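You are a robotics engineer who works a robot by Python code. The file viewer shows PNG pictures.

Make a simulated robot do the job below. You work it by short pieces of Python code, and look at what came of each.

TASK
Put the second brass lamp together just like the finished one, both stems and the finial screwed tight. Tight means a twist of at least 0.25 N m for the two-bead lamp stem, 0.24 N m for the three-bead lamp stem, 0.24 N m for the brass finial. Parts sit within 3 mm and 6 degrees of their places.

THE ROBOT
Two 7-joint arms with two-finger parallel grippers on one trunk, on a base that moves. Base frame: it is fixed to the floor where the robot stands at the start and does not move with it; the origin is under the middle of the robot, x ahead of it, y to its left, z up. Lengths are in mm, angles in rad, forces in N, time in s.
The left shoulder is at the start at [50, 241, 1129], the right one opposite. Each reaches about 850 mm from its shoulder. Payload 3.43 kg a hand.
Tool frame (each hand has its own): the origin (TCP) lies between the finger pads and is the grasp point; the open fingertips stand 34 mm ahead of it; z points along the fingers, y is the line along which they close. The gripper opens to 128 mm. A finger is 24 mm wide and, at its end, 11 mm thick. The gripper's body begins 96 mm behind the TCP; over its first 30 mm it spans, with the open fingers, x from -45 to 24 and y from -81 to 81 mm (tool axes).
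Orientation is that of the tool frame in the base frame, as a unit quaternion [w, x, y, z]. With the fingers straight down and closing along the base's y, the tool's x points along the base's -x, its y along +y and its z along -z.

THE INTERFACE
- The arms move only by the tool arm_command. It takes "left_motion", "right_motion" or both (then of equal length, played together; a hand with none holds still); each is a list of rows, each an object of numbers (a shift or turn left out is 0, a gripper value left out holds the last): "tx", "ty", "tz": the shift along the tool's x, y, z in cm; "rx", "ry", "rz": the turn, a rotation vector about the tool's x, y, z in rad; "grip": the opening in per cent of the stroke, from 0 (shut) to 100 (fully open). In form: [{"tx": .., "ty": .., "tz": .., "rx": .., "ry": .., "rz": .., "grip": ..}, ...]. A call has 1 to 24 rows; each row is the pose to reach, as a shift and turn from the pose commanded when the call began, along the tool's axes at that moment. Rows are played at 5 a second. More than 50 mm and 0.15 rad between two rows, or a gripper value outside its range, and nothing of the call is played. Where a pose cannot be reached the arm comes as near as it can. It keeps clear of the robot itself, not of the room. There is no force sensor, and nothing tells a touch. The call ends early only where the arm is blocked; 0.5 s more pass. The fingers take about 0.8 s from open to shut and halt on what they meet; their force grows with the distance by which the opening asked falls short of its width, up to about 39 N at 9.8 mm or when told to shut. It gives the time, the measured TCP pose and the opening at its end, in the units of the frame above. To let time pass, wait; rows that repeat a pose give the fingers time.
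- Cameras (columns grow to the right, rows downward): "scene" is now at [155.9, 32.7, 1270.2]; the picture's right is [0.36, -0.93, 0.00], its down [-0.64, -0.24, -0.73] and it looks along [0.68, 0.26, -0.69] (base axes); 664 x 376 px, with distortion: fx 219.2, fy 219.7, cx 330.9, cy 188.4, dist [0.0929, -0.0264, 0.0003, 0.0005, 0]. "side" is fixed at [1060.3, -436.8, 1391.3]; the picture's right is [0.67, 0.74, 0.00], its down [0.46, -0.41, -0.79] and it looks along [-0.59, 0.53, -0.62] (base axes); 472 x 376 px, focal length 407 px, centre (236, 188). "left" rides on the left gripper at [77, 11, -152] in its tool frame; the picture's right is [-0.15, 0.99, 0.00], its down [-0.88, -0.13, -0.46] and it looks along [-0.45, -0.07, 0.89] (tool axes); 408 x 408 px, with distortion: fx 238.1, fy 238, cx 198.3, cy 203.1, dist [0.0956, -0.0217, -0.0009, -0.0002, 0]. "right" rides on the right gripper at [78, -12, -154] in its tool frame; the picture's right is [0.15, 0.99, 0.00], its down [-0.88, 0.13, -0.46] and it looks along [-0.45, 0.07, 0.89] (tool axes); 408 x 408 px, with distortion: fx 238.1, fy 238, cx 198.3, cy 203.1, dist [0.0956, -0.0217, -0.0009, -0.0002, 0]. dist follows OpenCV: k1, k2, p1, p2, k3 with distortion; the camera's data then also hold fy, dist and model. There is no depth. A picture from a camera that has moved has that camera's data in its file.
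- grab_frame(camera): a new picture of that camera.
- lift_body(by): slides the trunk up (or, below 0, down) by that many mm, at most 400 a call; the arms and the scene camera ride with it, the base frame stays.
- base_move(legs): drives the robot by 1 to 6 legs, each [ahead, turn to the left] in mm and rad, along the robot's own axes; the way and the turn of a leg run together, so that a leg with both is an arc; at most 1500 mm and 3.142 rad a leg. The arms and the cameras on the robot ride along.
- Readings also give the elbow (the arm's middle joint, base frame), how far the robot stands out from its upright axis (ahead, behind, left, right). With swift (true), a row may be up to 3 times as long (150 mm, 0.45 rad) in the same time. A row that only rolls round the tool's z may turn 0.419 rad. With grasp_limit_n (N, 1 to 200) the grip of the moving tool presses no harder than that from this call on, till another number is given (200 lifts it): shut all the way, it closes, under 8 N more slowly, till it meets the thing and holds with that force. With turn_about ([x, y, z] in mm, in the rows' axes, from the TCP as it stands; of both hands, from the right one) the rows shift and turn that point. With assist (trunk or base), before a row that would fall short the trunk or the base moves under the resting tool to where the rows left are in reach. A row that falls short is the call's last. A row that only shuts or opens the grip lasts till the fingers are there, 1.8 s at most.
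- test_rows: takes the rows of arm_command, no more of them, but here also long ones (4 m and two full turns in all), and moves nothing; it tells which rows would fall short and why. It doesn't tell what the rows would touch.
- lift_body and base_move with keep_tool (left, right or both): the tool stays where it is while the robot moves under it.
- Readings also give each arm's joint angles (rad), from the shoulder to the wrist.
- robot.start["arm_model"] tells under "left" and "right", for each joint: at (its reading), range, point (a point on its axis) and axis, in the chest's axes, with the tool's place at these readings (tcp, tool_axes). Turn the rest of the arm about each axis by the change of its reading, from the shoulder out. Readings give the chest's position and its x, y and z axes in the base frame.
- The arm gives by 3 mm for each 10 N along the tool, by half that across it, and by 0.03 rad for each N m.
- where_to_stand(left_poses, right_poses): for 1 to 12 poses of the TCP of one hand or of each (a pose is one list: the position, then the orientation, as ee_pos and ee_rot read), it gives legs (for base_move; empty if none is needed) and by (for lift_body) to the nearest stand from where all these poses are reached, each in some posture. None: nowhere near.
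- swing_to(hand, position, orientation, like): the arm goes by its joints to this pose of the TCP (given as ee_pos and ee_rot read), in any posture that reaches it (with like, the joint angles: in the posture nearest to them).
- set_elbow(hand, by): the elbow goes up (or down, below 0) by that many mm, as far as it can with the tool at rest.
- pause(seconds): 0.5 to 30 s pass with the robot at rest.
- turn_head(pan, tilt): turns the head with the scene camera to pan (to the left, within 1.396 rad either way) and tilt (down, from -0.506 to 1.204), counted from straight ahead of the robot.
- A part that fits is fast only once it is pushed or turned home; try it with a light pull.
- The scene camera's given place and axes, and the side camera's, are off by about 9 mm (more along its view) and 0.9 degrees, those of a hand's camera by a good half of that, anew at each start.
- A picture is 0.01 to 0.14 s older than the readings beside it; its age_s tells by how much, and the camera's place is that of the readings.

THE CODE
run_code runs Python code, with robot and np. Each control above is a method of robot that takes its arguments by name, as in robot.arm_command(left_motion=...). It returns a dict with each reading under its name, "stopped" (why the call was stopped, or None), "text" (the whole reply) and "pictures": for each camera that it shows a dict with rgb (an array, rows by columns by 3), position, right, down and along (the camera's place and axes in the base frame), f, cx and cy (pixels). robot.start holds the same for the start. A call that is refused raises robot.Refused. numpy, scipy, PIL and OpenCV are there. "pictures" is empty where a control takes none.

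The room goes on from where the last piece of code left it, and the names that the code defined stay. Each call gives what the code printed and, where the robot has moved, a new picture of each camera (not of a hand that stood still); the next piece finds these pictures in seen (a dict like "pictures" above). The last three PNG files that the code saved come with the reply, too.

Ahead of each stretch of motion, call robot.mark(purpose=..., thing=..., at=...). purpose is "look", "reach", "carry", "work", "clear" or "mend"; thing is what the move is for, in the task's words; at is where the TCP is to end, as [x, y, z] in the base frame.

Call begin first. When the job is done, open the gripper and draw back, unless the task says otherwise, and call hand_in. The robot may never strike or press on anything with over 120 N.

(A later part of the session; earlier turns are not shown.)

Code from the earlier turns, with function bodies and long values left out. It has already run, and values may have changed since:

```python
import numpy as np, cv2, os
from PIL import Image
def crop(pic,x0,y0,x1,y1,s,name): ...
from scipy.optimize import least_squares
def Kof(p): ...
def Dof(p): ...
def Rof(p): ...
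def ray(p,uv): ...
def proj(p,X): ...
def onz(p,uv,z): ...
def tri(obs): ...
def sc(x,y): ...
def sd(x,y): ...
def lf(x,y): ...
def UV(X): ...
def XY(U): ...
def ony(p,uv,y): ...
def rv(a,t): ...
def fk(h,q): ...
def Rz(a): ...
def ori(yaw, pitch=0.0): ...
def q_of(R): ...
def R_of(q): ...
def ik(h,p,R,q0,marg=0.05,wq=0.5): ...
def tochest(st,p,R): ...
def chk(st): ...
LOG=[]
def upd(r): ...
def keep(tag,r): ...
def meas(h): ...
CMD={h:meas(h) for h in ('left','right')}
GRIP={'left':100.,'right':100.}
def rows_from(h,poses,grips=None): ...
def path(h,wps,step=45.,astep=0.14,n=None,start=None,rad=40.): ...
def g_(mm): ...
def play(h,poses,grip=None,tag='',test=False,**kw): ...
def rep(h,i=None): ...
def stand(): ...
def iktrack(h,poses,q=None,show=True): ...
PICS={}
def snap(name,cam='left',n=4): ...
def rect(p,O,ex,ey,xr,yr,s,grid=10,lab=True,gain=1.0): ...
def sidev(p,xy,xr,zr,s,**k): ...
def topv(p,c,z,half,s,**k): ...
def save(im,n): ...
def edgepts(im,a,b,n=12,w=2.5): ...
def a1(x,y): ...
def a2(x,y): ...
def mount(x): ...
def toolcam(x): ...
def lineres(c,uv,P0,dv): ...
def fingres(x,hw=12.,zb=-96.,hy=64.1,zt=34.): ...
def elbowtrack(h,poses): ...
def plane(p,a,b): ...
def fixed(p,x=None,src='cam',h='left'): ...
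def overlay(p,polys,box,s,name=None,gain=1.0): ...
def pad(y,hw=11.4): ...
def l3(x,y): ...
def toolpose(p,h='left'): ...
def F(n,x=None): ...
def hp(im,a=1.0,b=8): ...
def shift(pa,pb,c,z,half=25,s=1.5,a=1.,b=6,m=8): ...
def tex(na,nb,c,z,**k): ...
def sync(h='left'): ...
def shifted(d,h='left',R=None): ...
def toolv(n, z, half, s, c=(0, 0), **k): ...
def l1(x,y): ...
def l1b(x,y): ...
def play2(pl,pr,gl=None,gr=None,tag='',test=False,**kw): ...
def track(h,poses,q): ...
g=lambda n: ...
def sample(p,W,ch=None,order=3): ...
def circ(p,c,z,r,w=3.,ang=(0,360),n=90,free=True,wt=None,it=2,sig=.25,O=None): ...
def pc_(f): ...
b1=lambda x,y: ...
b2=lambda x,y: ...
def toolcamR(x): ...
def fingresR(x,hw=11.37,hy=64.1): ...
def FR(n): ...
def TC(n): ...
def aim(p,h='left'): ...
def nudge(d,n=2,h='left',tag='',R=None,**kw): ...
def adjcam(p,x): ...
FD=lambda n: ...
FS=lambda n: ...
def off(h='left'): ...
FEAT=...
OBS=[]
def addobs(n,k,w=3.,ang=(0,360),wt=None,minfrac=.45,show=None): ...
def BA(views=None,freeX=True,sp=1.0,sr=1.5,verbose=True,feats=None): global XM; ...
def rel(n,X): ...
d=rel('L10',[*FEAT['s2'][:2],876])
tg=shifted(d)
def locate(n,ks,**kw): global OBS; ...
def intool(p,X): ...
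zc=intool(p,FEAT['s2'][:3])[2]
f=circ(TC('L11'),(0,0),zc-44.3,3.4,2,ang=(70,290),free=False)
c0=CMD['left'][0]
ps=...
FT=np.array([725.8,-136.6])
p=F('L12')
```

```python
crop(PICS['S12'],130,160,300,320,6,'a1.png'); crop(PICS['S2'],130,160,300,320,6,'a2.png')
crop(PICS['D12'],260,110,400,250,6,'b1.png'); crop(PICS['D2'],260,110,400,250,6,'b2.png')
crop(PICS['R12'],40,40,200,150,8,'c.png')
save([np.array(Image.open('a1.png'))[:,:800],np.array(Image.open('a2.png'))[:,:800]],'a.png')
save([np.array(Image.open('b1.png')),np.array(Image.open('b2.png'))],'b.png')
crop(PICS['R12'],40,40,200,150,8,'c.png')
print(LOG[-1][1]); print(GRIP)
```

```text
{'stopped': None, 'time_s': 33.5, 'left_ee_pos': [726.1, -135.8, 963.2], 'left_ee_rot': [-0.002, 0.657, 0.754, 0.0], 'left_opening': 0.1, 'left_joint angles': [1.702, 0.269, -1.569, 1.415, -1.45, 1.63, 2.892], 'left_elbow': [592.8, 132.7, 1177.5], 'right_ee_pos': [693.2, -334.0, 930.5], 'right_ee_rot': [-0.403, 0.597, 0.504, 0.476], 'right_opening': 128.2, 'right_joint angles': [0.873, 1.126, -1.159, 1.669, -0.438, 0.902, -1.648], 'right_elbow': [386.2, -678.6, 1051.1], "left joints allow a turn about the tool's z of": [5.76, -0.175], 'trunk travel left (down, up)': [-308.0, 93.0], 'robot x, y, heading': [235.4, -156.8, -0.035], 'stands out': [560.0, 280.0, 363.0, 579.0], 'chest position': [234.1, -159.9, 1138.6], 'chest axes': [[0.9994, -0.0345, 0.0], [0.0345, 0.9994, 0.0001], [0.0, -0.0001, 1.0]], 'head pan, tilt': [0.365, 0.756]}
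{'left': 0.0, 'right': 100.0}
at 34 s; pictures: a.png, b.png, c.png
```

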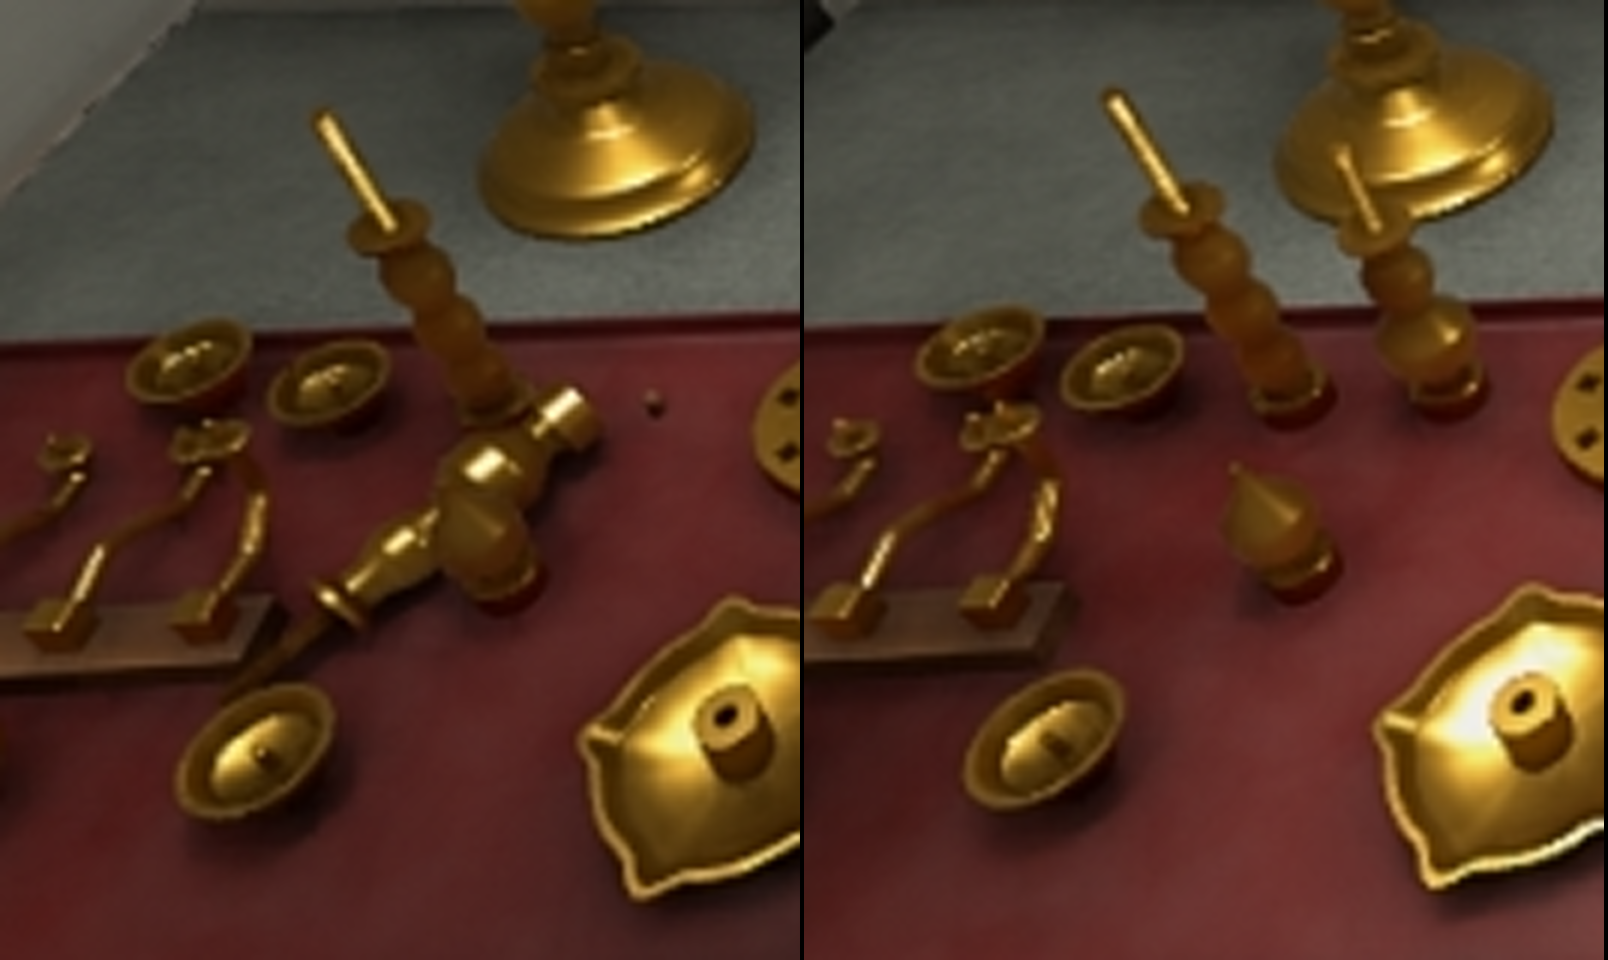

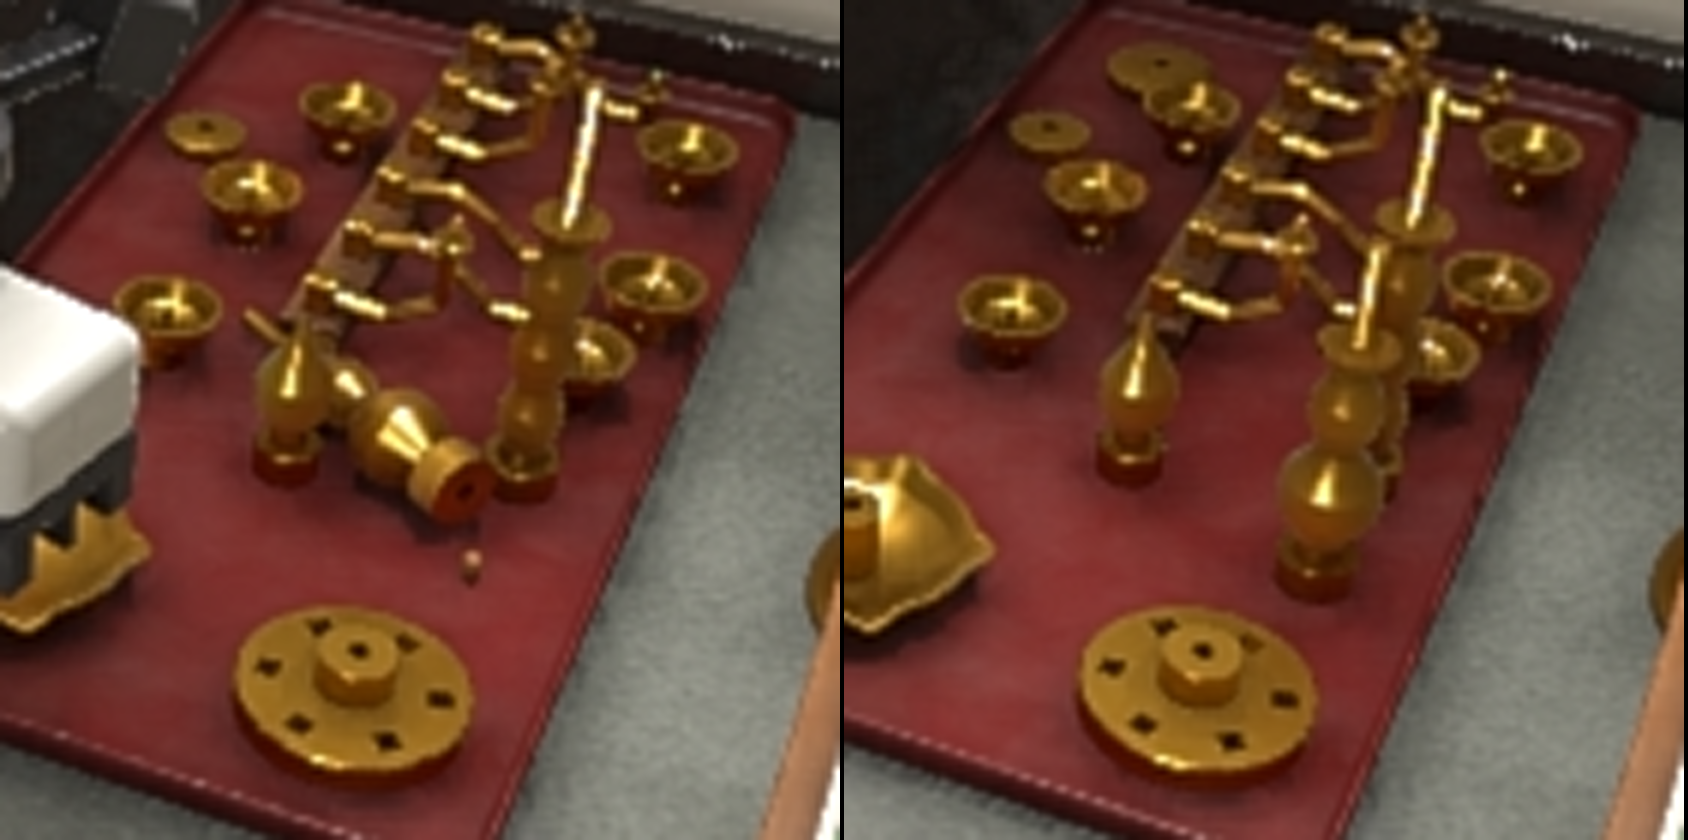

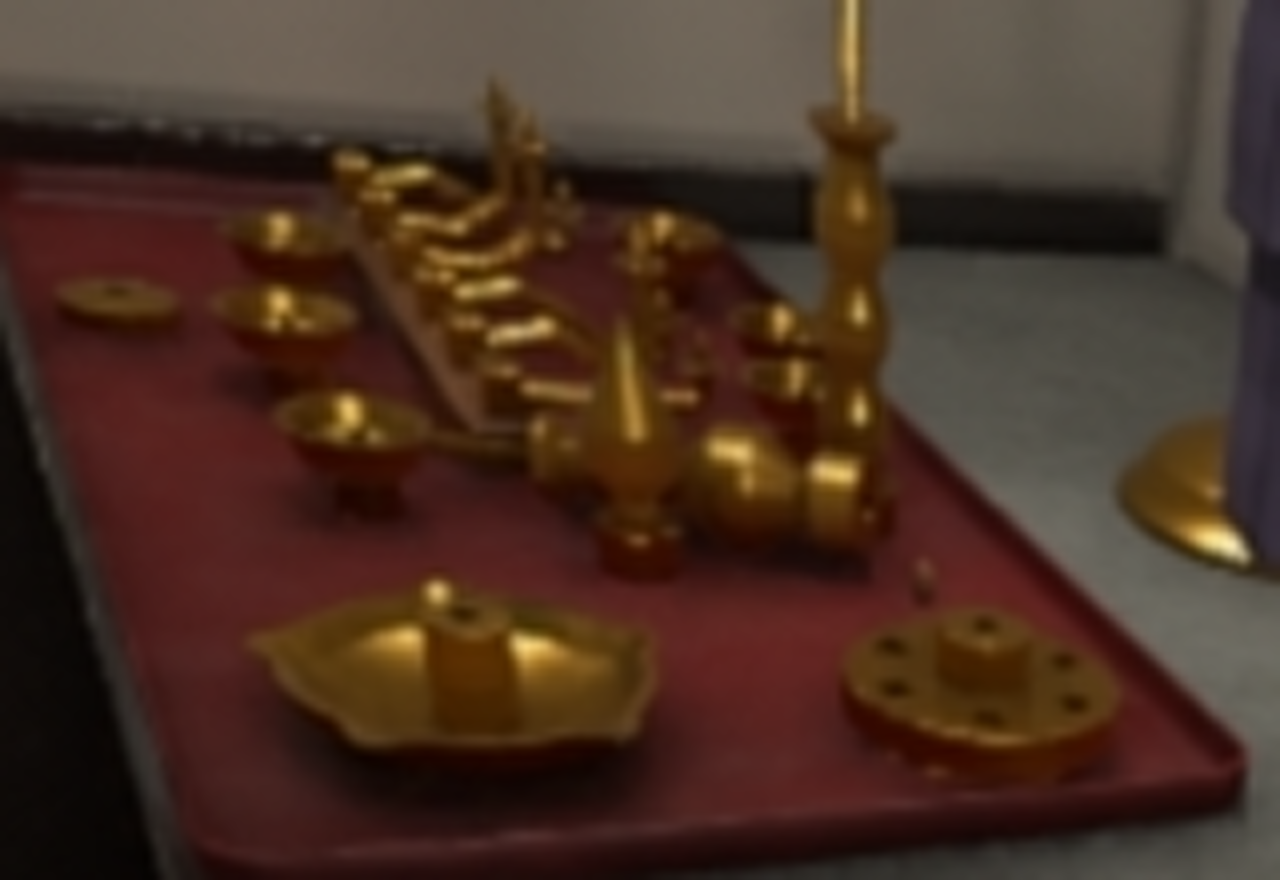

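```python
s12=lambda x,y:np.array([130+(x+.5)/6-.5,160+(y+.5)/6-.5]); d12=lambda x,y:np.array([260+(x+.5)/6-.5,110+(y+.5)/6-.5]); r12=lambda x,y:np.array([40+(x+.5)/8-.5,40+(y+.5)/8-.5])
A,B,C=FS('S12'),FD('D12'),FR('R12')
for k,o in {'peg':[(A,s12(652,400)),(B,d12(470,560)),(C,r12(923,570))],'big bead':[(A,s12(495,478)),(B,d12(397,436)),(C,r12(742,485))],'base':[(A,s12(580,412)),(B,d12(464,490)),(C,r12(868,505))],'collar':[(A,s12(335,607)),(C,r12(540,455))],'tip':[(A,s12(228,688)),(B,d12(249,316))],'finial tip':[(A,s12(447,485)),(B,d12(303,322)),(C,r12(623,315))]}.items(): print(k,*tri(o))
save([topv(A,(590,270),779,110,3.5,gain=1.3),topv(B,(590,270),779,110,3.5,gain=1.3)],'a.png')
save([sidev(FD('D2'),(574,242.6),(-30,30),(750,850),7,gain=1.3),sidev(FR('R12'),(574,242.6),(-30,30),(750,850),7,gain=1.5),sidev(FS('S2'),(816,378),(-30,30),(1130,1230),7,gain=1.3)],'b.png')
```

```text
peg [669.24 241.15 773.27] [array([-0.1, -0.4]), array([-0.3, -0.6]), array([0.2, 0.7])]
big bead [606.65 271.11 784.59] [array([-0.2, -0.3]), array([-0.4, -0.5]), array([0.4, 0.6])]
base [648.7  260.43 785.69] [array([-0.2, -1.1]), array([-0.5, -0.3]), array([-0.2,  0.9])]
collar [537.43 288.11 782.55] [array([-0.1,  0.6]), array([ 0.4, -0.2])]
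tip [501.32 303.25 777.09] [array([0.6, 0.5]), array([ 0.5, -0.5])]
finial tip [574.55 240.1  841.09] [array([ 0.2, -0.5]), array([-0.3, -1. ]), array([0.3, 1.2])]
at 34 s; pictures: a.png, b.png
```

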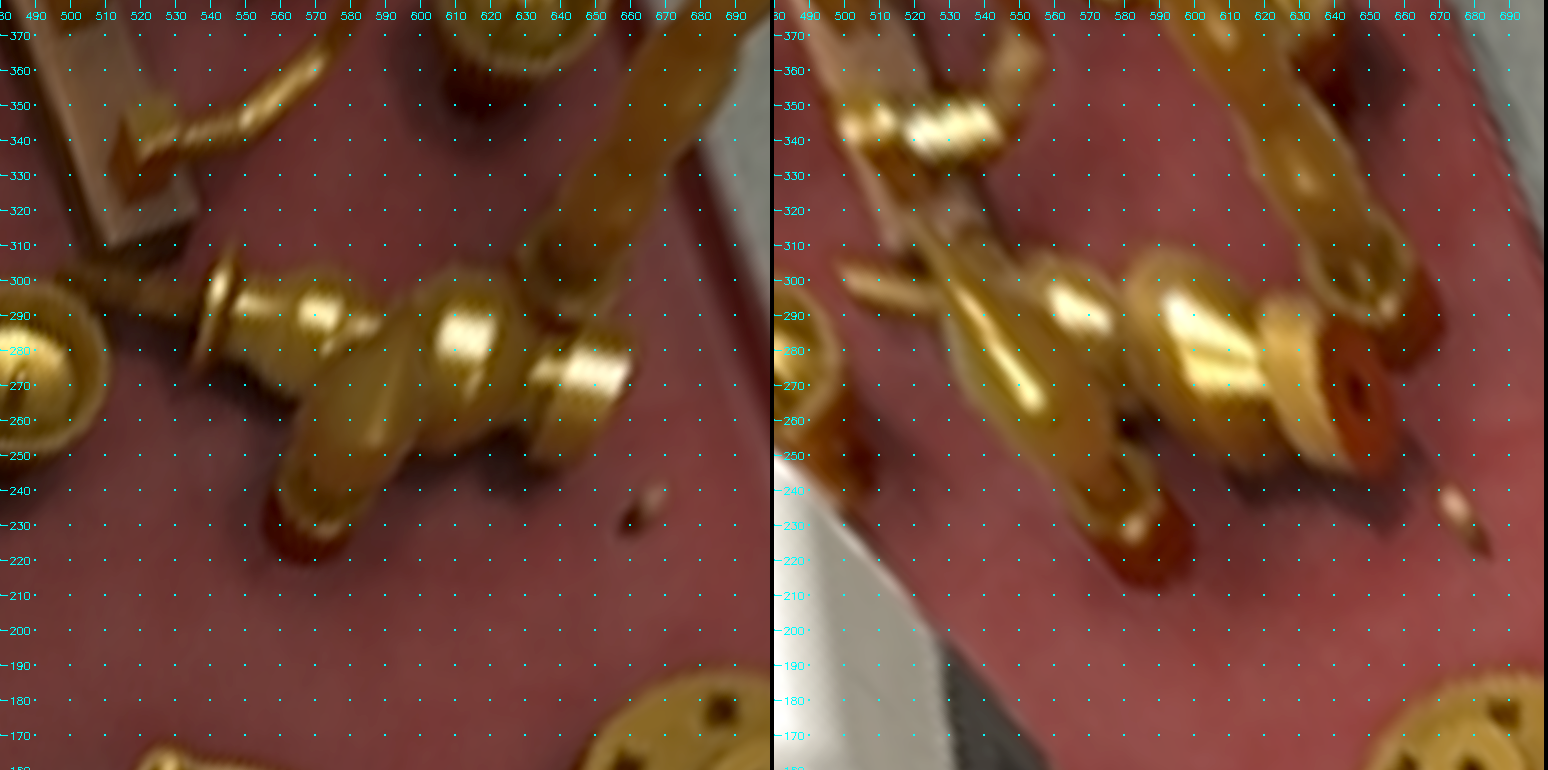

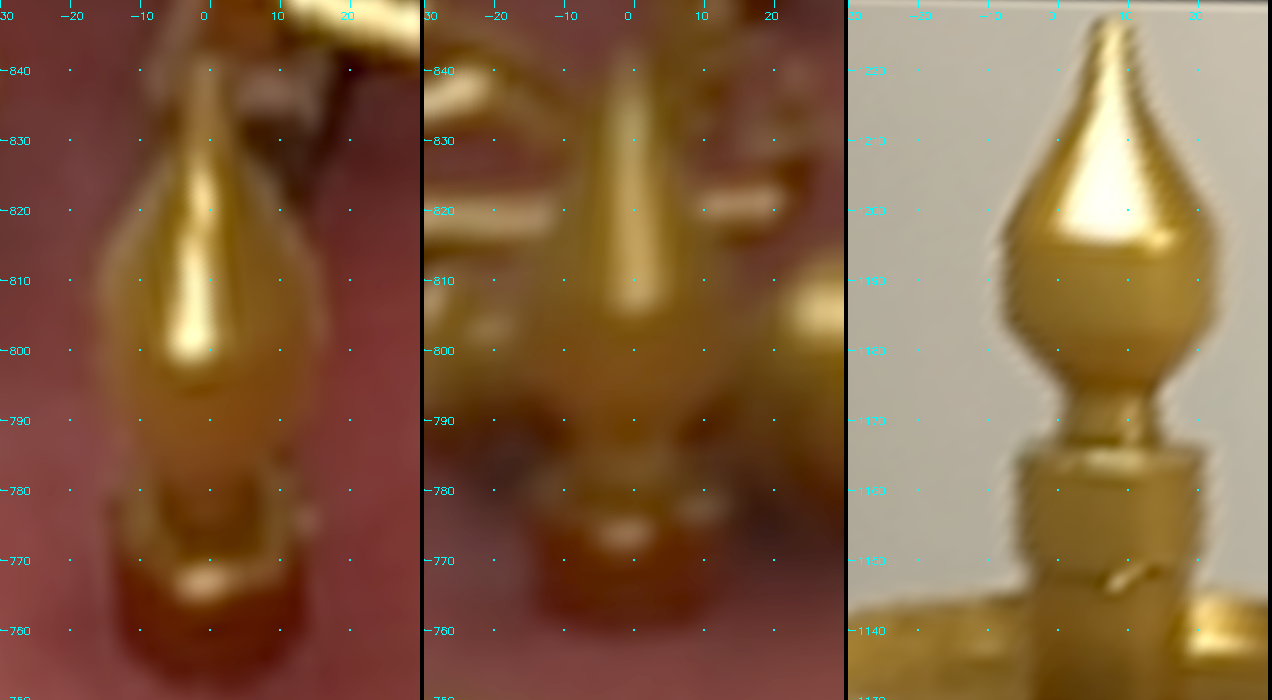

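```python
hs=-0.26; ea=np.array([np.cos(hs),np.sin(hs),0]); eb=np.array([-np.sin(hs),np.cos(hs),0])
Bp=np.array([565,282.4,782.]); Rg=ori(hs+np.pi,-0.785)
pre=Bp-Rg[:,2]*(26+70)
print(pre,Rg)
ps=path('left',[([640,20,960],ori(4.0,-0.1)),([520,210,915],ori(3.2,-0.55)),(pre,Rg)],astep=0.148)
q=elbowtrack('left',ps); r=play('left',ps,test=True)
print(track('left',path('left',[(Bp-Rg[:,2]*26,Rg),(Bp-Rg[:,2]*26+[0,0,150],Rg)],start=(pre,Rg)),q))
```

```text
[499.43 299.84 849.91] [[ 0.68 -0.26  0.68]
 [-0.18 -0.97 -0.18]
 [ 0.71  0.   -0.71]]
[ 719. -121.  961.] [ 1.7   0.33 -1.57  1.49 -1.46  1.63  2.83] 0.0 elbow uv [ 606.  -78. 1178.]
[704. -94. 961.] [ 1.71  0.42 -1.57  1.62 -1.46  1.64  2.72] 0.0 elbow uv [ 609.  -50. 1178.]
[689. -68. 961.] [ 1.71  0.5  -1.57  1.73 -1.47  1.65  2.6 ] 0.0 elbow uv [ 609.  -22. 1178.]
[674. -42. 960.] [ 1.72  0.6  -1.57  1.84 -1.48  1.66  2.47] 0.0 elbow uv [ 607.    6. 1178.]
[660. -15. 960.] [ 1.72  0.69 -1.56  1.94 -1.49  1.67  2.34] 0.0 elbow uv [ 602.   34. 1177.]
[645.  11. 960.] [ 1.73  0.79 -1.56  2.04 -1.5   1.68  2.19] 0.0 elbow uv [ 594.   63. 1175.]
[627.  40. 955.] [ 1.73  0.9  -1.57  2.18 -1.55  1.68  2.08] 0.0 elbow uv [ 581.   98. 1171.]
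[608.  70. 948.] [ 1.73  1.05 -1.58  2.34 -1.64  1.66  1.97] 0.0 elbow uv [ 560.  136. 1165.]
[589. 100. 941.] [ 1.84  1.21 -1.72  2.46 -1.72  1.59  1.81] 3.4 elbow uv [ 529.  176. 1169.]
[570. 130. 934.] [ 2.1   1.34 -2.02  2.46 -1.71  1.5   1.55] 26.9 elbow uv [ 493.  208. 1175.]
[551. 160. 927.] [ 2.22  1.6  -2.13  2.46 -1.74  1.49  1.17] 45.1 elbow uv [ 436.  247. 1135.]
[533. 190. 920.] [ 2.38  2.01 -2.18  2.46 -1.78  1.56  0.67] 53.7 elbow uv [ 348.  259. 1045.]
[518. 221. 907.] [ 2.56  2.52 -2.13  2.46 -1.87  1.7   0.09] 45.4 elbow uv [265. 195. 931.]
[510. 254. 883.] [ 1.85  2.52 -1.99  2.46 -1.76  0.94 -0.14] 17.0 elbow uv [ 169.  238. 1065.]
[502. 287. 859.] [ 1.62  2.52 -2.03  2.36 -1.57  0.6  -0.49] 0.0 elbow uv [ 159.  242. 1117.]
[499. 300. 850.] [ 1.64  2.52 -2.06  2.27 -1.39  0.59 -0.74] 0.0 elbow uv [ 159.  242. 1113.]
16 left hand would fall short: row 10, 11, 12, 13, 14, 15, 16 (row 10: joint 4 at its end (1 is at the shoulder); short by 28.0 mm and 0.122 rad; another posture of the arm reaches the last pose; with assist the robot looks for a place from which the rows are in reach)
(array([ 1.68,  2.4 , -1.69,  2.36, -1.42,  0.84, -0.35]), np.float64(0.0018890699766255722), np.float64(0.1299743674799667))
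at 34 s; pictures: scene, side
```

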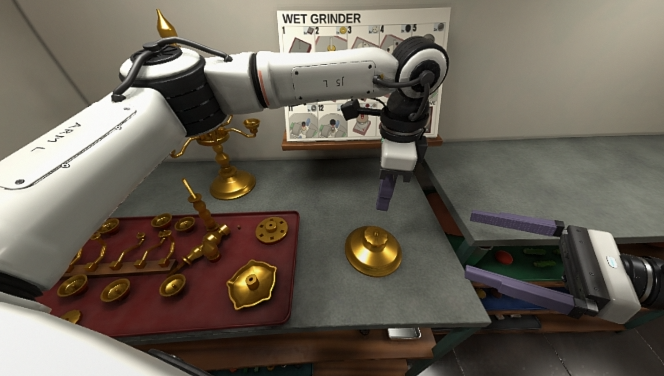

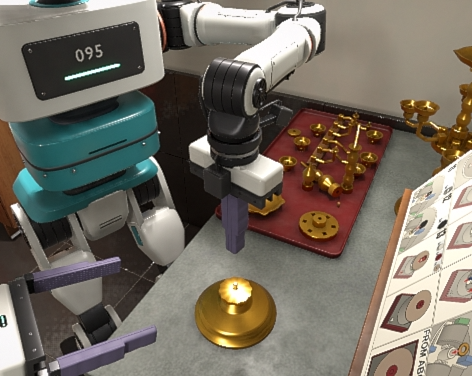

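```python
Rg=ori(hs+np.pi,-0.72)
pre=Bp-Rg[:,2]*(26+70)
ps=path('left',[([620,50,950],ori(4.0,0)),([530,240,925],ori(3.1,-0.2)),(pre,Rg)],astep=0.148)
q=elbowtrack('left',ps); r=play('left',ps,test=True)
print(track('left',path('left',[(Bp-Rg[:,2]*26,Rg),(Bp-Rg[:,2]*26+[0,0,100],Rg)],start=(pre,Rg)),q))
print(robot.test_rows(left_motion=rows_from('left',ps+[(Bp-Rg[:,2]*26,Rg),(Bp-Rg[:,2]*26+[0,0,100],Rg)]))['text'])
```

```text
[ 716. -117.  960.] [ 1.7   0.35 -1.57  1.51 -1.45  1.63  2.83] 0.0 elbow uv [ 607.  -72. 1177.]
[698. -85. 958.] [ 1.7   0.46 -1.56  1.66 -1.45  1.63  2.71] 0.0 elbow uv [ 610.  -35. 1174.]
[680. -53. 956.] [ 1.69  0.58 -1.55  1.79 -1.45  1.63  2.58] 0.0 elbow uv [ 608.    2. 1172.]
[661. -21. 954.] [ 1.69  0.7  -1.55  1.91 -1.45  1.64  2.43] 0.0 elbow uv [ 602.   38. 1168.]
[643.  11. 952.] [ 1.68  0.82 -1.54  2.01 -1.45  1.64  2.26] 0.0 elbow uv [ 591.   74. 1165.]
[624.  43. 950.] [ 1.68  0.95 -1.53  2.1  -1.45  1.65  2.08] 0.0 elbow uv [ 576.  110. 1161.]
[609.  73. 947.] [ 1.68  1.08 -1.53  2.19 -1.48  1.65  1.9 ] 0.0 elbow uv [ 556.  143. 1157.]
[595. 103. 943.] [ 1.67  1.21 -1.53  2.27 -1.51  1.64  1.71] 0.0 elbow uv [ 531.  176. 1152.]
[580. 133. 939.] [ 1.67  1.35 -1.53  2.34 -1.55  1.62  1.49] 0.0 elbow uv [ 499.  206. 1148.]
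[566. 164. 935.] [ 1.66  1.51 -1.54  2.39 -1.58  1.59  1.24] 0.0 elbow uv [ 459.  234. 1143.]
[552. 194. 931.] [ 1.66  1.67 -1.54  2.43 -1.61  1.55  0.97] 0.0 elbow uv [ 414.  256. 1138.]
[538. 224. 927.] [ 1.66  1.83 -1.55  2.43 -1.62  1.5   0.67] 0.0 elbow uv [ 367.  270. 1134.]
[527. 247. 917.] [ 1.65  2.   -1.61  2.45 -1.66  1.38  0.42] 0.0 elbow uv [ 314.  277. 1129.]
[520. 262. 898.] [ 1.66  2.19 -1.72  2.46 -1.73  1.17  0.2 ] 0.0 elbow uv [ 256.  274. 1121.]
[513. 277. 880.] [ 1.68  2.35 -1.86  2.43 -1.73  0.97 -0.07] 0.0 elbow uv [ 207.  262. 1110.]
[507. 293. 862.] [ 1.74  2.49 -1.99  2.34 -1.63  0.82 -0.41] 0.0 elbow uv [ 171.  245. 1090.]
[504. 299. 854.] [ 1.74  2.52 -2.03  2.3  -1.55  0.75 -0.57] 0.0 elbow uv [ 163.  241. 1089.]
17 every row is in reach
(array([ 1.82,  2.38, -1.9 ,  2.34, -1.61,  0.89, -0.31]), np.float64(0.0010042130209485486), np.float64(0.11031809783499424))
every row is in reach
at 34 s; pictures: scene, side
```

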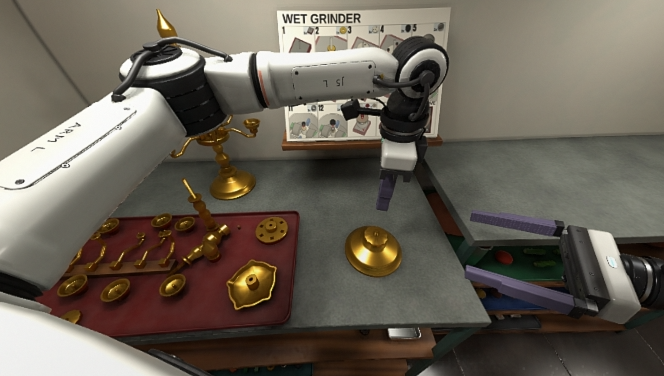

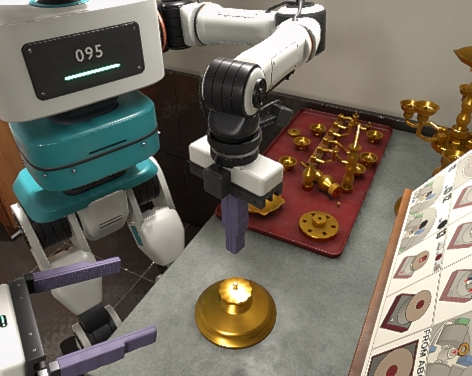

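```python
robot.mark(purpose='mend',thing='two-bead lamp stem',at=list(Bp-Rg[:,2]*26))
play('left',ps,grip=38,tag='pre fallen')
snap('L13')
p=locate('L13',['s3','cD'])
def locv(p,z,ar,br,s,**k): return rect(p,[606.6,271.3,z],ea,eb,ar,br,s,**k)
save(locv(p,782,(-120,70),(-70,70),7,gain=1.3),'a.png')
```

```text
[17] left t 37.4 pos [501.3 299.2 854.8] err [-2.53  0.53  0.63] rot err(base,mrad) [-1.23  0.73 -4.07] open 38.2 q [1.637, 2.487, -1.997, 2.3, -1.485, 0.674, -0.59] chest [233.6, -159.8, 1135.8]
L13 s3 (646.15, 306.48) z 890.7 r 15.01 n 52/60 rms 0.15 
L13 cD (625.72, 370.43) z 789.6 r 24.04 n 60/60 rms 0.16 
L13 adj [-0.92  0.12  0.15 -0.35  1.1   0.66] tcp [500.38 299.32 854.95]
at 37 s; pictures: scene, left, side, a.png
```

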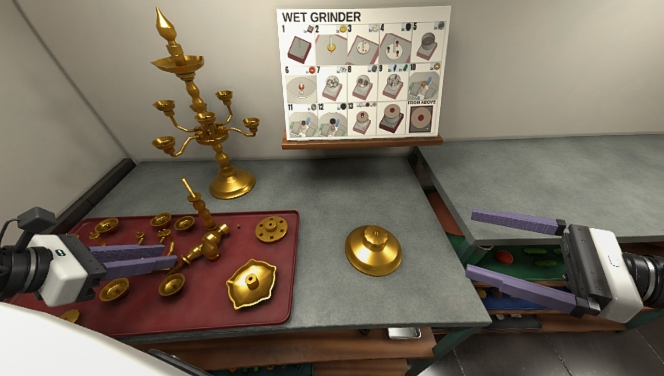

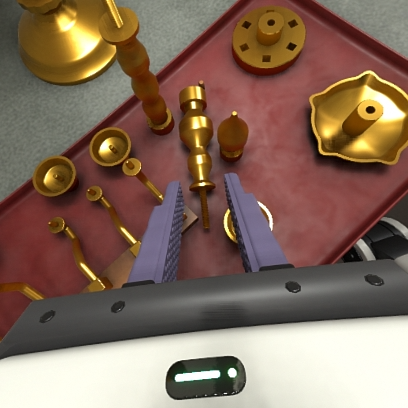

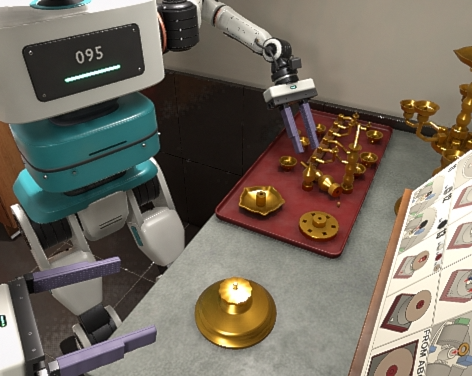

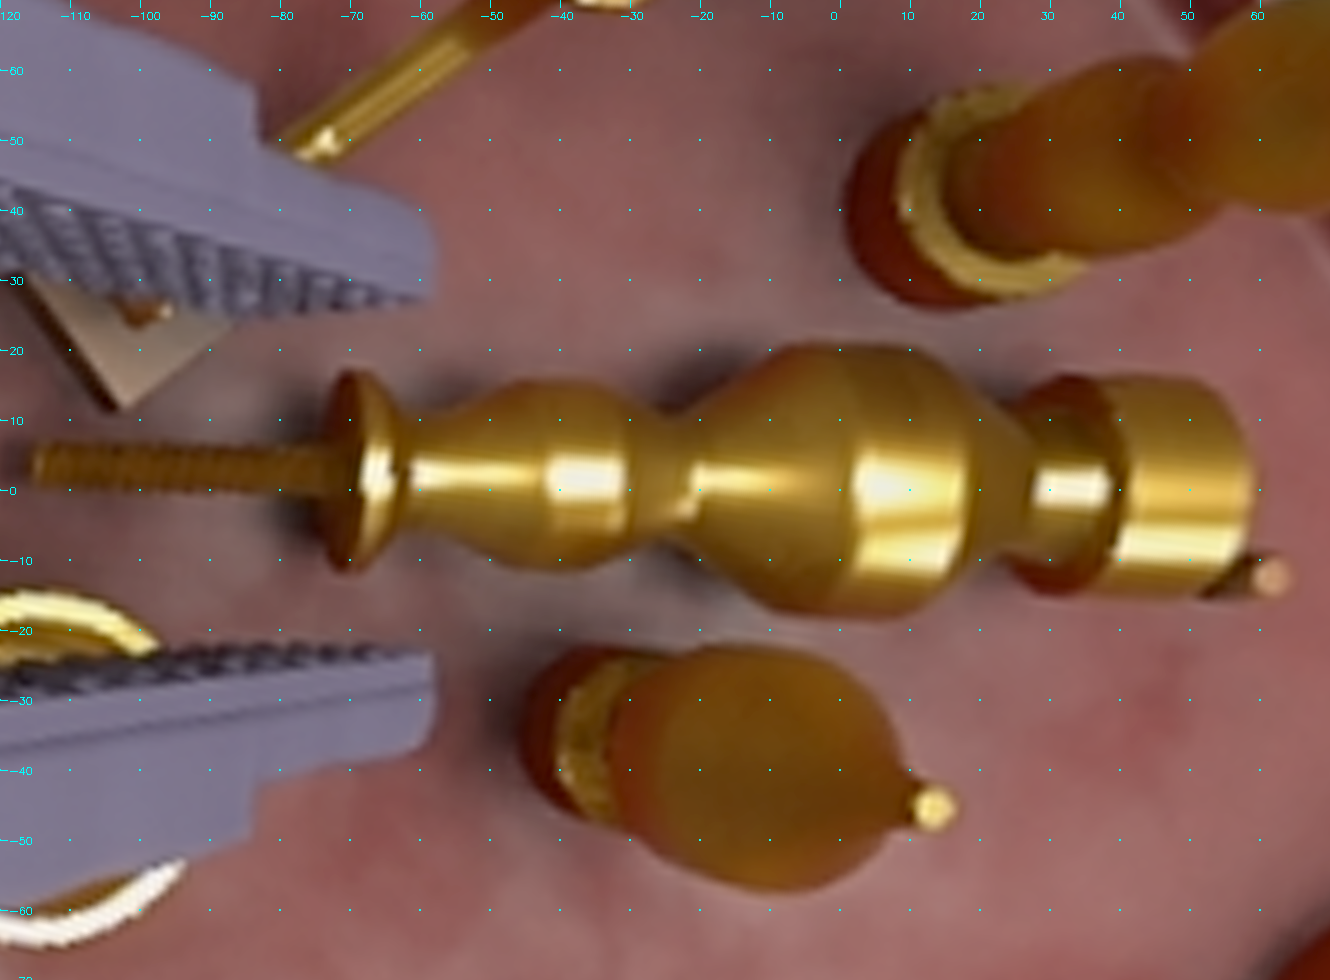

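```python
O_=np.array([606.6,271.3,0])
G=O_-45*ea+3.7*eb+[0,0,781.5]
Rg=ori(-0.278+np.pi,-0.72)
T=G-Rg@[-1,0,24]; d=rel('L13',T); print(T,d)
tg=(CMD['left'][0]+d,Rg)
ps=path('left',[(tg[0]-Rg[:,2]*40,Rg),tg],step=22,rad=20)
play('left',ps,grip=[35]*len(ps),tag='at fallen')
snap('L14'); p=locate('L14',['s3','cD']); print(p['tcp']-T)
save(locv(p,782,(-90,60),(-60,60),8,gain=1.3),'a.png')
```

```text
[549.57 290.58 800.2 ] [ 49.19  -8.74 -54.75]
[18] left t 38.7 pos [550.8 288.7 799.9] err [-2.21 -1.23  0.47] rot err(base,mrad) [-4.47 -4.01 -2.16] open 34.8 q [1.621, 2.204, -2.189, 2.19, -1.696, 0.426, -0.36] chest [232.2, -159.2, 1130.7]
L14 s3 (646.63, 306.50) z 890.7 r 15.01 n 23/60 rms 0.18 REJECT
L14 cD (626.51, 370.41) z 789.6 r 23.97 n 60/60 rms 0.11 
L14 adj [-2.07  0.05  0.3   0.17  0.01  0.27] tcp [548.73 288.75 800.2 ]
[-0.84 -1.83  0.  ]
at 39 s; pictures: scene, left, side, a.png
```

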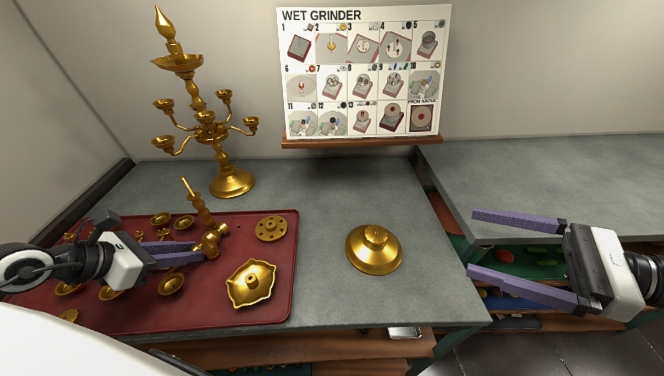

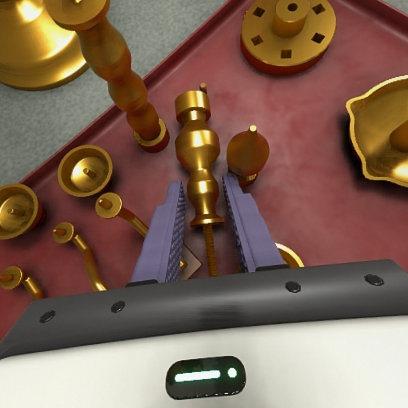

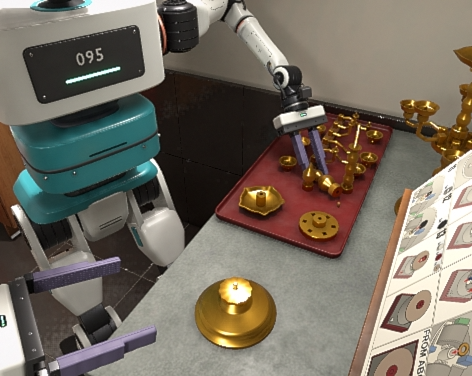

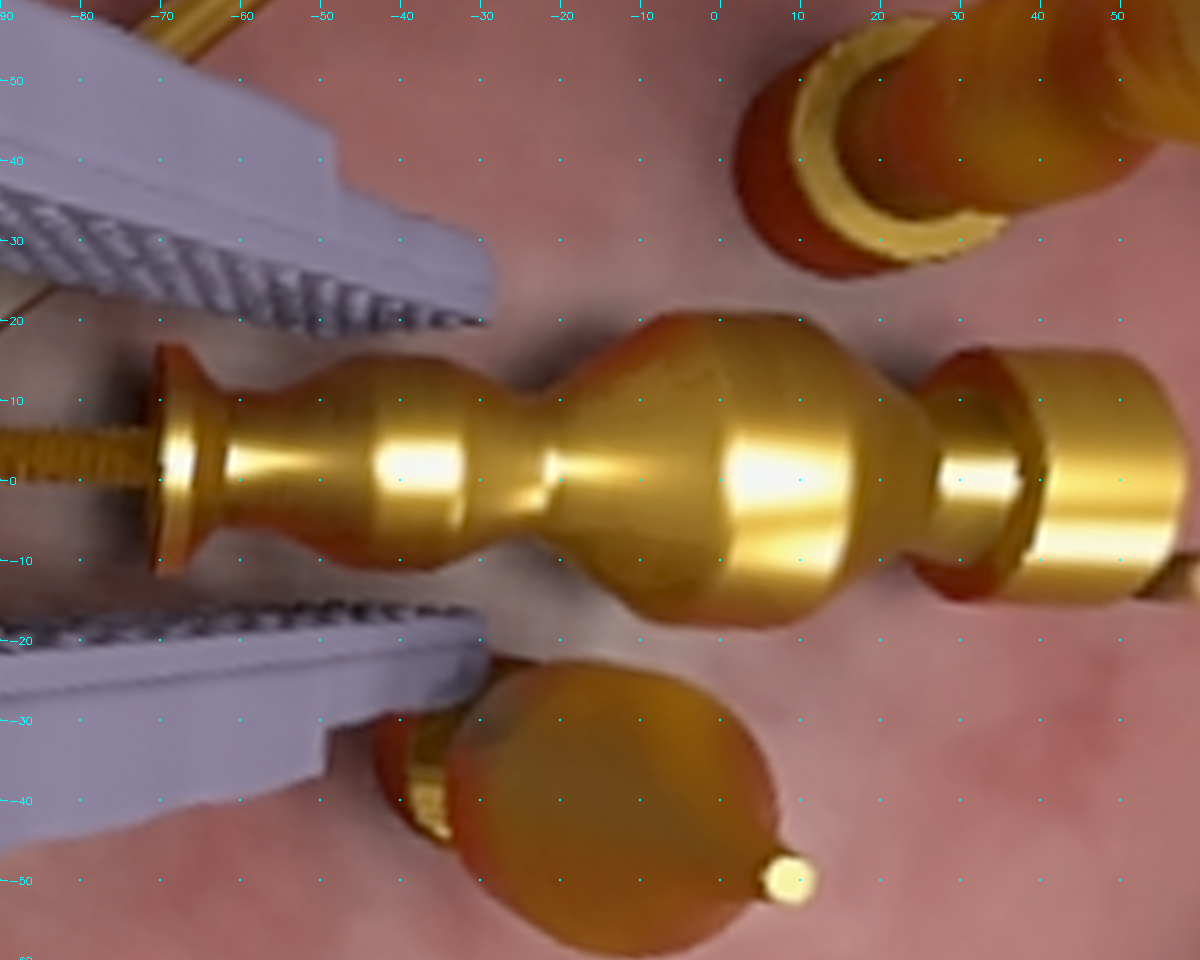

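```python
a=CMD['left']
play('left',[a,a,a],grip=[0,0,0],tag='grip fallen',grasp_limit_n=200)
snap('L15')
nudge(3*eb+[0,0,15],n=4,tag='lift test')
snap('L16'); snap('R16','right'); snap('D16','side')
def toolside(n,s=6,ar=(-50,100)):
    ax=Rg.T@ea; return rect(TC(n),[-1,0,24],ax,[0,-1,0],ar,(-35,35),s,gain=1.3)
save(np.vstack([toolside('L15'),toolside('L16')]),'a.png')
save(rect(FR('R16'),O_,ea,[0,0,1],(-130,70),(750,850),5,gain=1.5),'b.png')
```

```text
[19] left t 39.9 pos [550.5 288.4 799.5] err [-2.51 -1.53  0.07] rot err(base,mrad) [-3.57 -6.02  0.49] open 27.1 q [1.621, 2.206, -2.19, 2.192, -1.696, 0.422, -0.361] chest [232.4, -159.3, 1130.6]
[20] left t 41.0 pos [552.2 292.7 812.6] err [-1.58 -0.13 -1.83] rot err(base,mrad) [-1.12  6.4  -1.43] open 27.1 q [1.604, 2.208, -2.126, 2.199, -1.662, 0.469, -0.361] chest [233.4, -159.0, 1132.4]
at 41 s; pictures: scene, left, side, a.png, b.png
```

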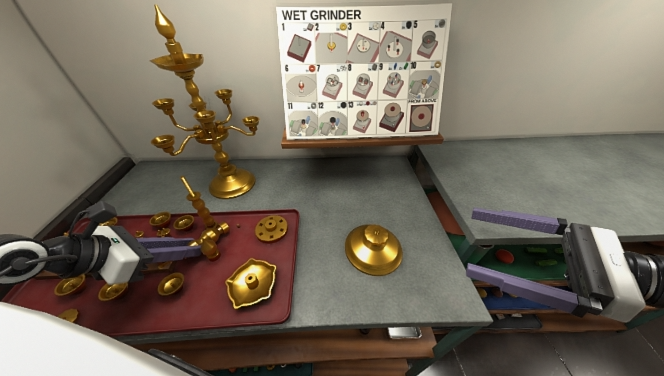

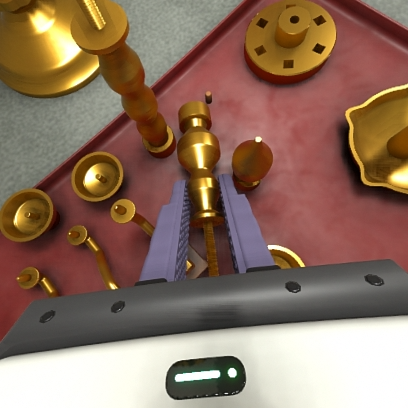

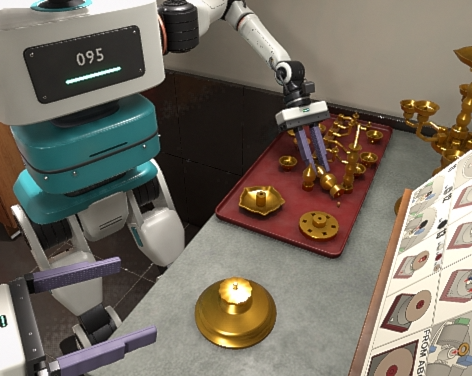

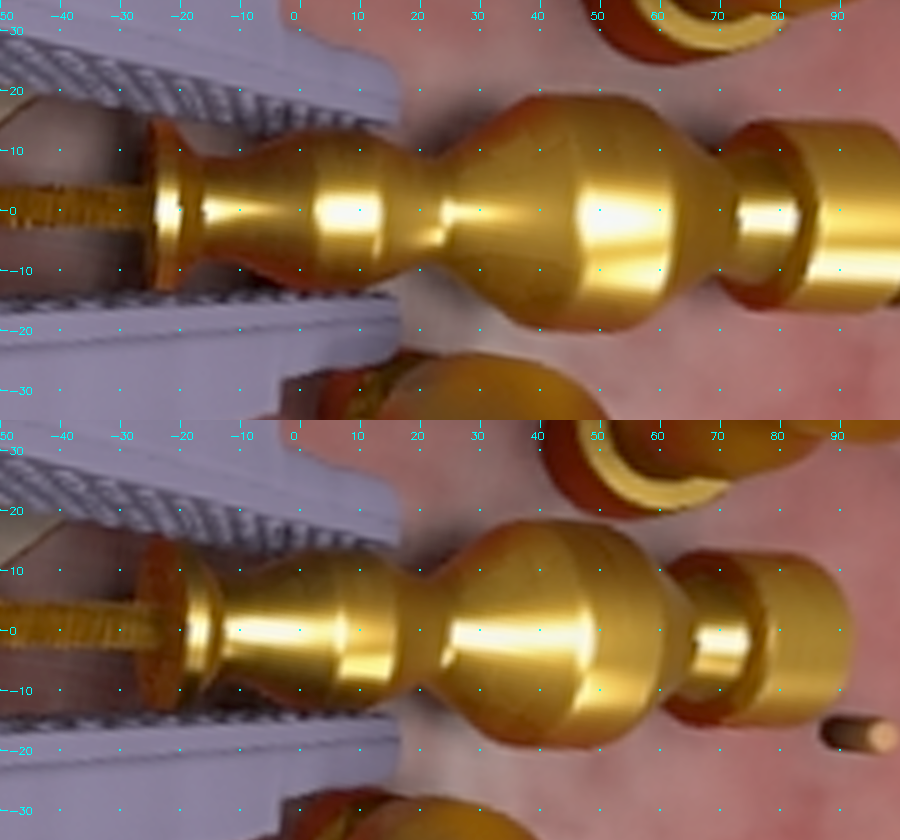

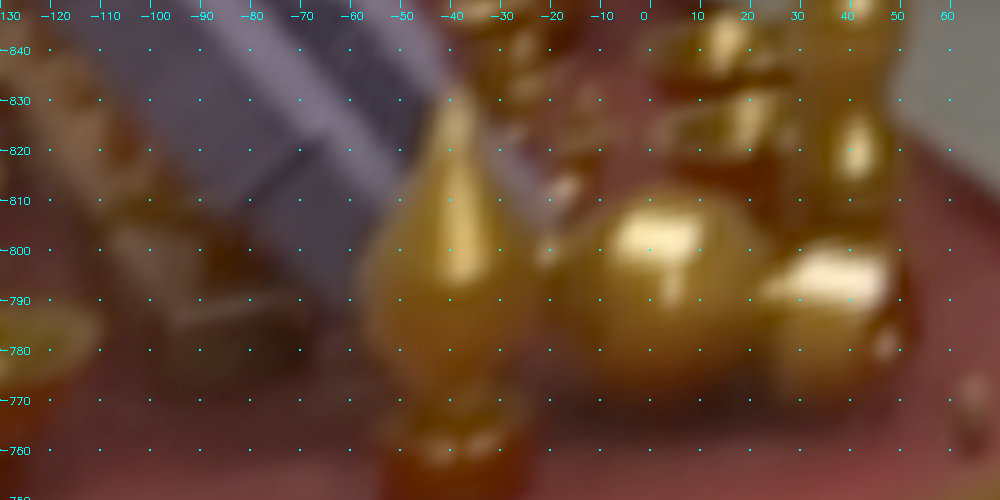

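```python
def frame_of(ax):
    ax=np.array(ax,float)/np.linalg.norm(ax); t=np.cross(ax,[0,1,0] if abs(ax[1])<.8 else [1,0,0]); t/=np.linalg.norm(t); return t,np.cross(ax,t),ax
def ring(B,ax,s,r,n=48):
    t,b,ax=frame_of(ax); A=np.linspace(0,2*np.pi,n+1); return np.array(B)+s*ax+r*(np.cos(A)[:,None]*t+np.sin(A)[:,None]*b)
def lathe_outline(p,B,ax,prof,box,s):
    x0,y0,x1,y1=box; M=np.zeros(((y1-y0)*s,(x1-x0)*s),np.uint8)
    R=[((proj(p,ring(B,ax,*q))-[x0,y0]+.5)*s-.5) for q in prof]
    for a,b in zip(R[:-1],R[1:]): cv2.fillConvexPoly(M,cv2.convexHull(np.round(np.vstack([a,b])*16).astype(np.int32)),255,cv2.LINE_8,4)
    return M
def show_lathe(p,B,ax,prof,box,s,rings=(),gain=1.3):
    im=overlay(p,[ring(B,ax,*q) for q in rings],box,s,gain=gain); M=lathe_outline(p,B,ax,prof,box,s)
    cs,_=cv2.findContours(M,cv2.RETR_EXTERNAL,cv2.CHAIN_APPROX_NONE)
    for c in cs:
        for q in c[::4,0]: im[q[1],q[0]]=(0,255,255); im[q[1],min(q[0]+1,im.shape[1]-1)]=(0,255,255)
    return im
PR2=[(0,15),(14,15),(14,9.7),(20,9),(28,14.5),(37,19.3),(50,19.3),(67,8.7),(70,8.7),(80,13.5),(90,13.5),(101,8.7),(106,8.7),(111,14.7),(114,14.7),(114,3.5),(158,3.5)]
B0=O_+44.5*ea+0.7*eb+[0,0,785.5]; ax0=(O_-70*ea+2.6*eb+[0,0,779.7])-B0; ax0/=np.linalg.norm(ax0)
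a=show_lathe(F('L13'),B0,ax0,PR2,(170,75,230,240),7,rings=[(114,14.7),(14,15)])
b=show_lathe(F('L14'),B0,ax0,PR2,(170,80,235,280),6,rings=[(114,14.7),(14,15)])
p=F('L14'); Bt=intool(p,B0); axt=p['Rt'].T@ax0; piv=Bt+85*axt; print('pivot',piv,axt)
out=[a,b]
for dg in (10,15):
    Rr=rv([0,1,0],-np.radians(dg)); out.append(show_lathe(TC('L16'),piv-85*Rr@axt,Rr@axt,PR2,(170,80,235,280),6,rings=[(114,14.7),(14,15)]))
save(out,'a.png')
```

```text
pivot [ 2.4  -0.53 27.5 ] [-0.78  0.   -0.62]
at 41 s; pictures: a.png
```

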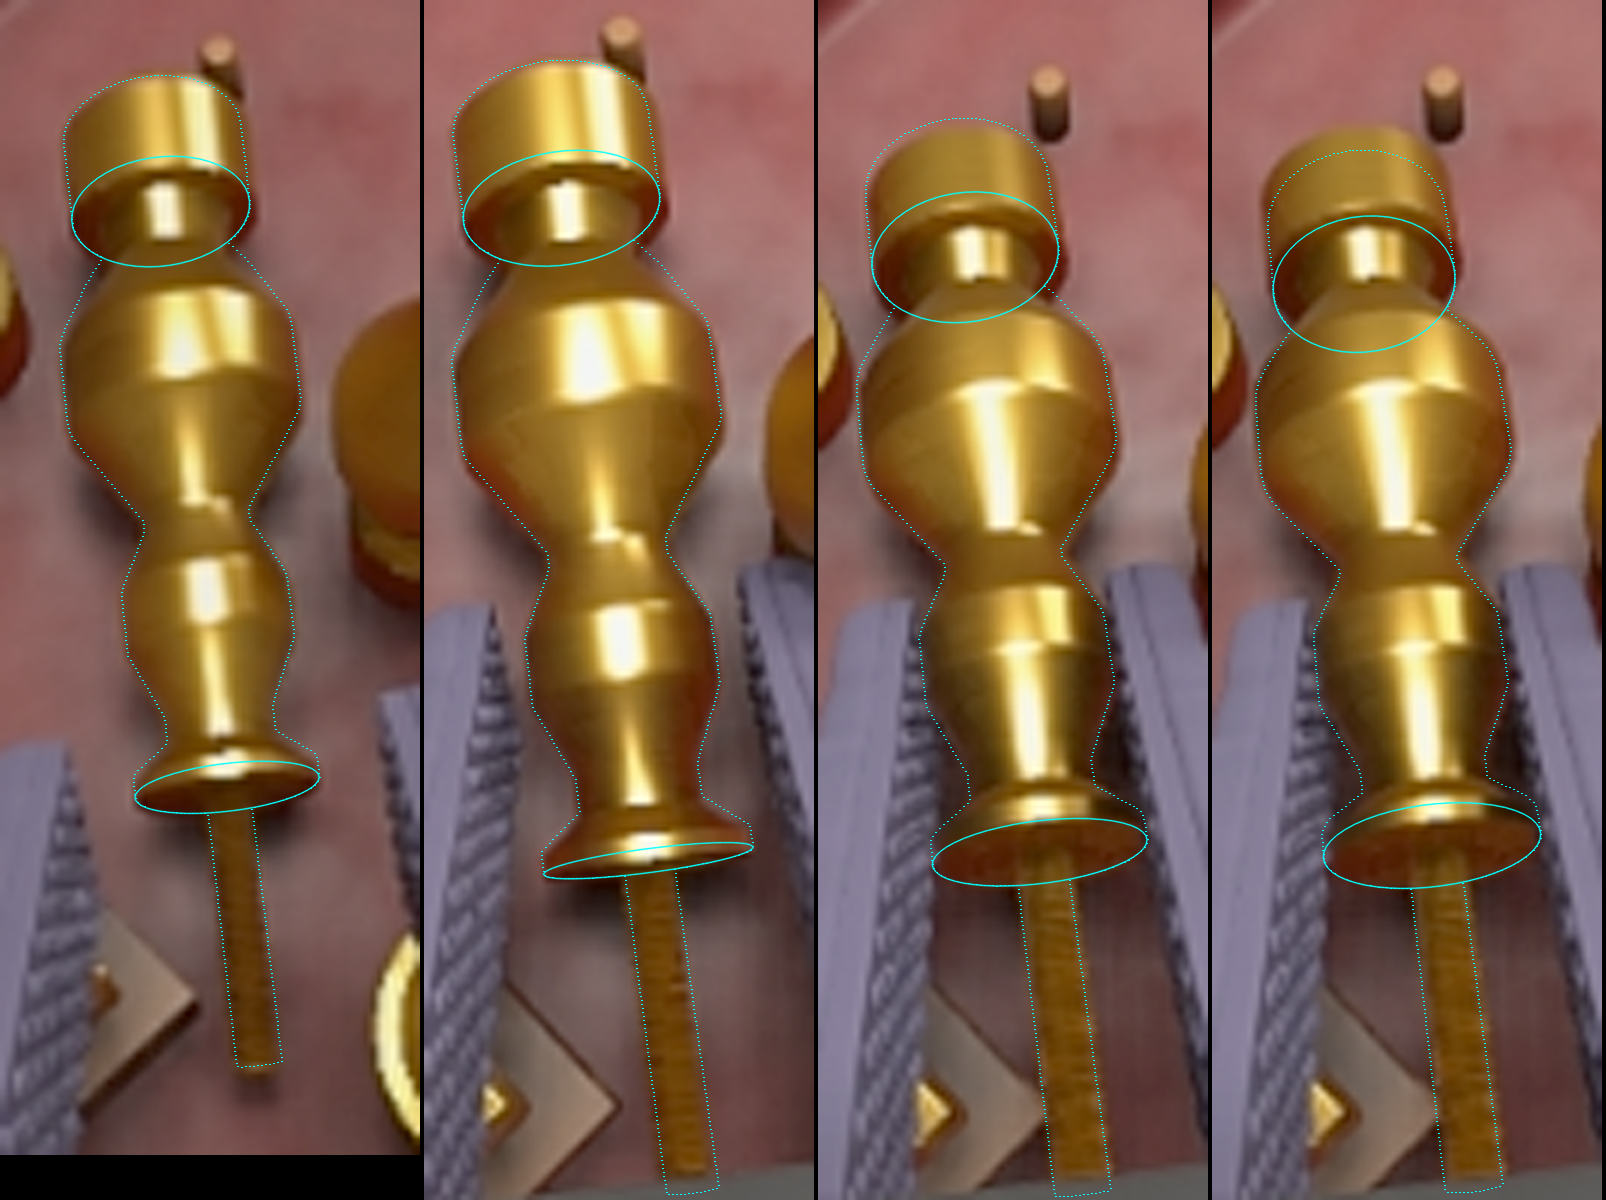

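```python
nudge(2*eb+[0,0,25],n=5,tag='lift test 2')
snap('L17')
Rr=rv([0,1,0],-np.radians(11))
save([show_lathe(TC(n),piv-85*Rr@axt,Rr@axt,PR2,(160,80,245,280),6,rings=[(114,14.7),(14,15)]) for n in ('L16','L17')],'a.png')
```

```text
[21] left t 42.8 pos [552.4 294.5 840.1] err [-1.9  -0.27  0.67] rot err(base,mrad) [-1.12  6.4  -1.43] open 27.1 q [1.581, 2.248, -2.005, 2.239, -1.592, 0.553, -0.377] chest [233.2, -158.6, 1129.5]
at 43 s; pictures: scene, left, side, a.png
```

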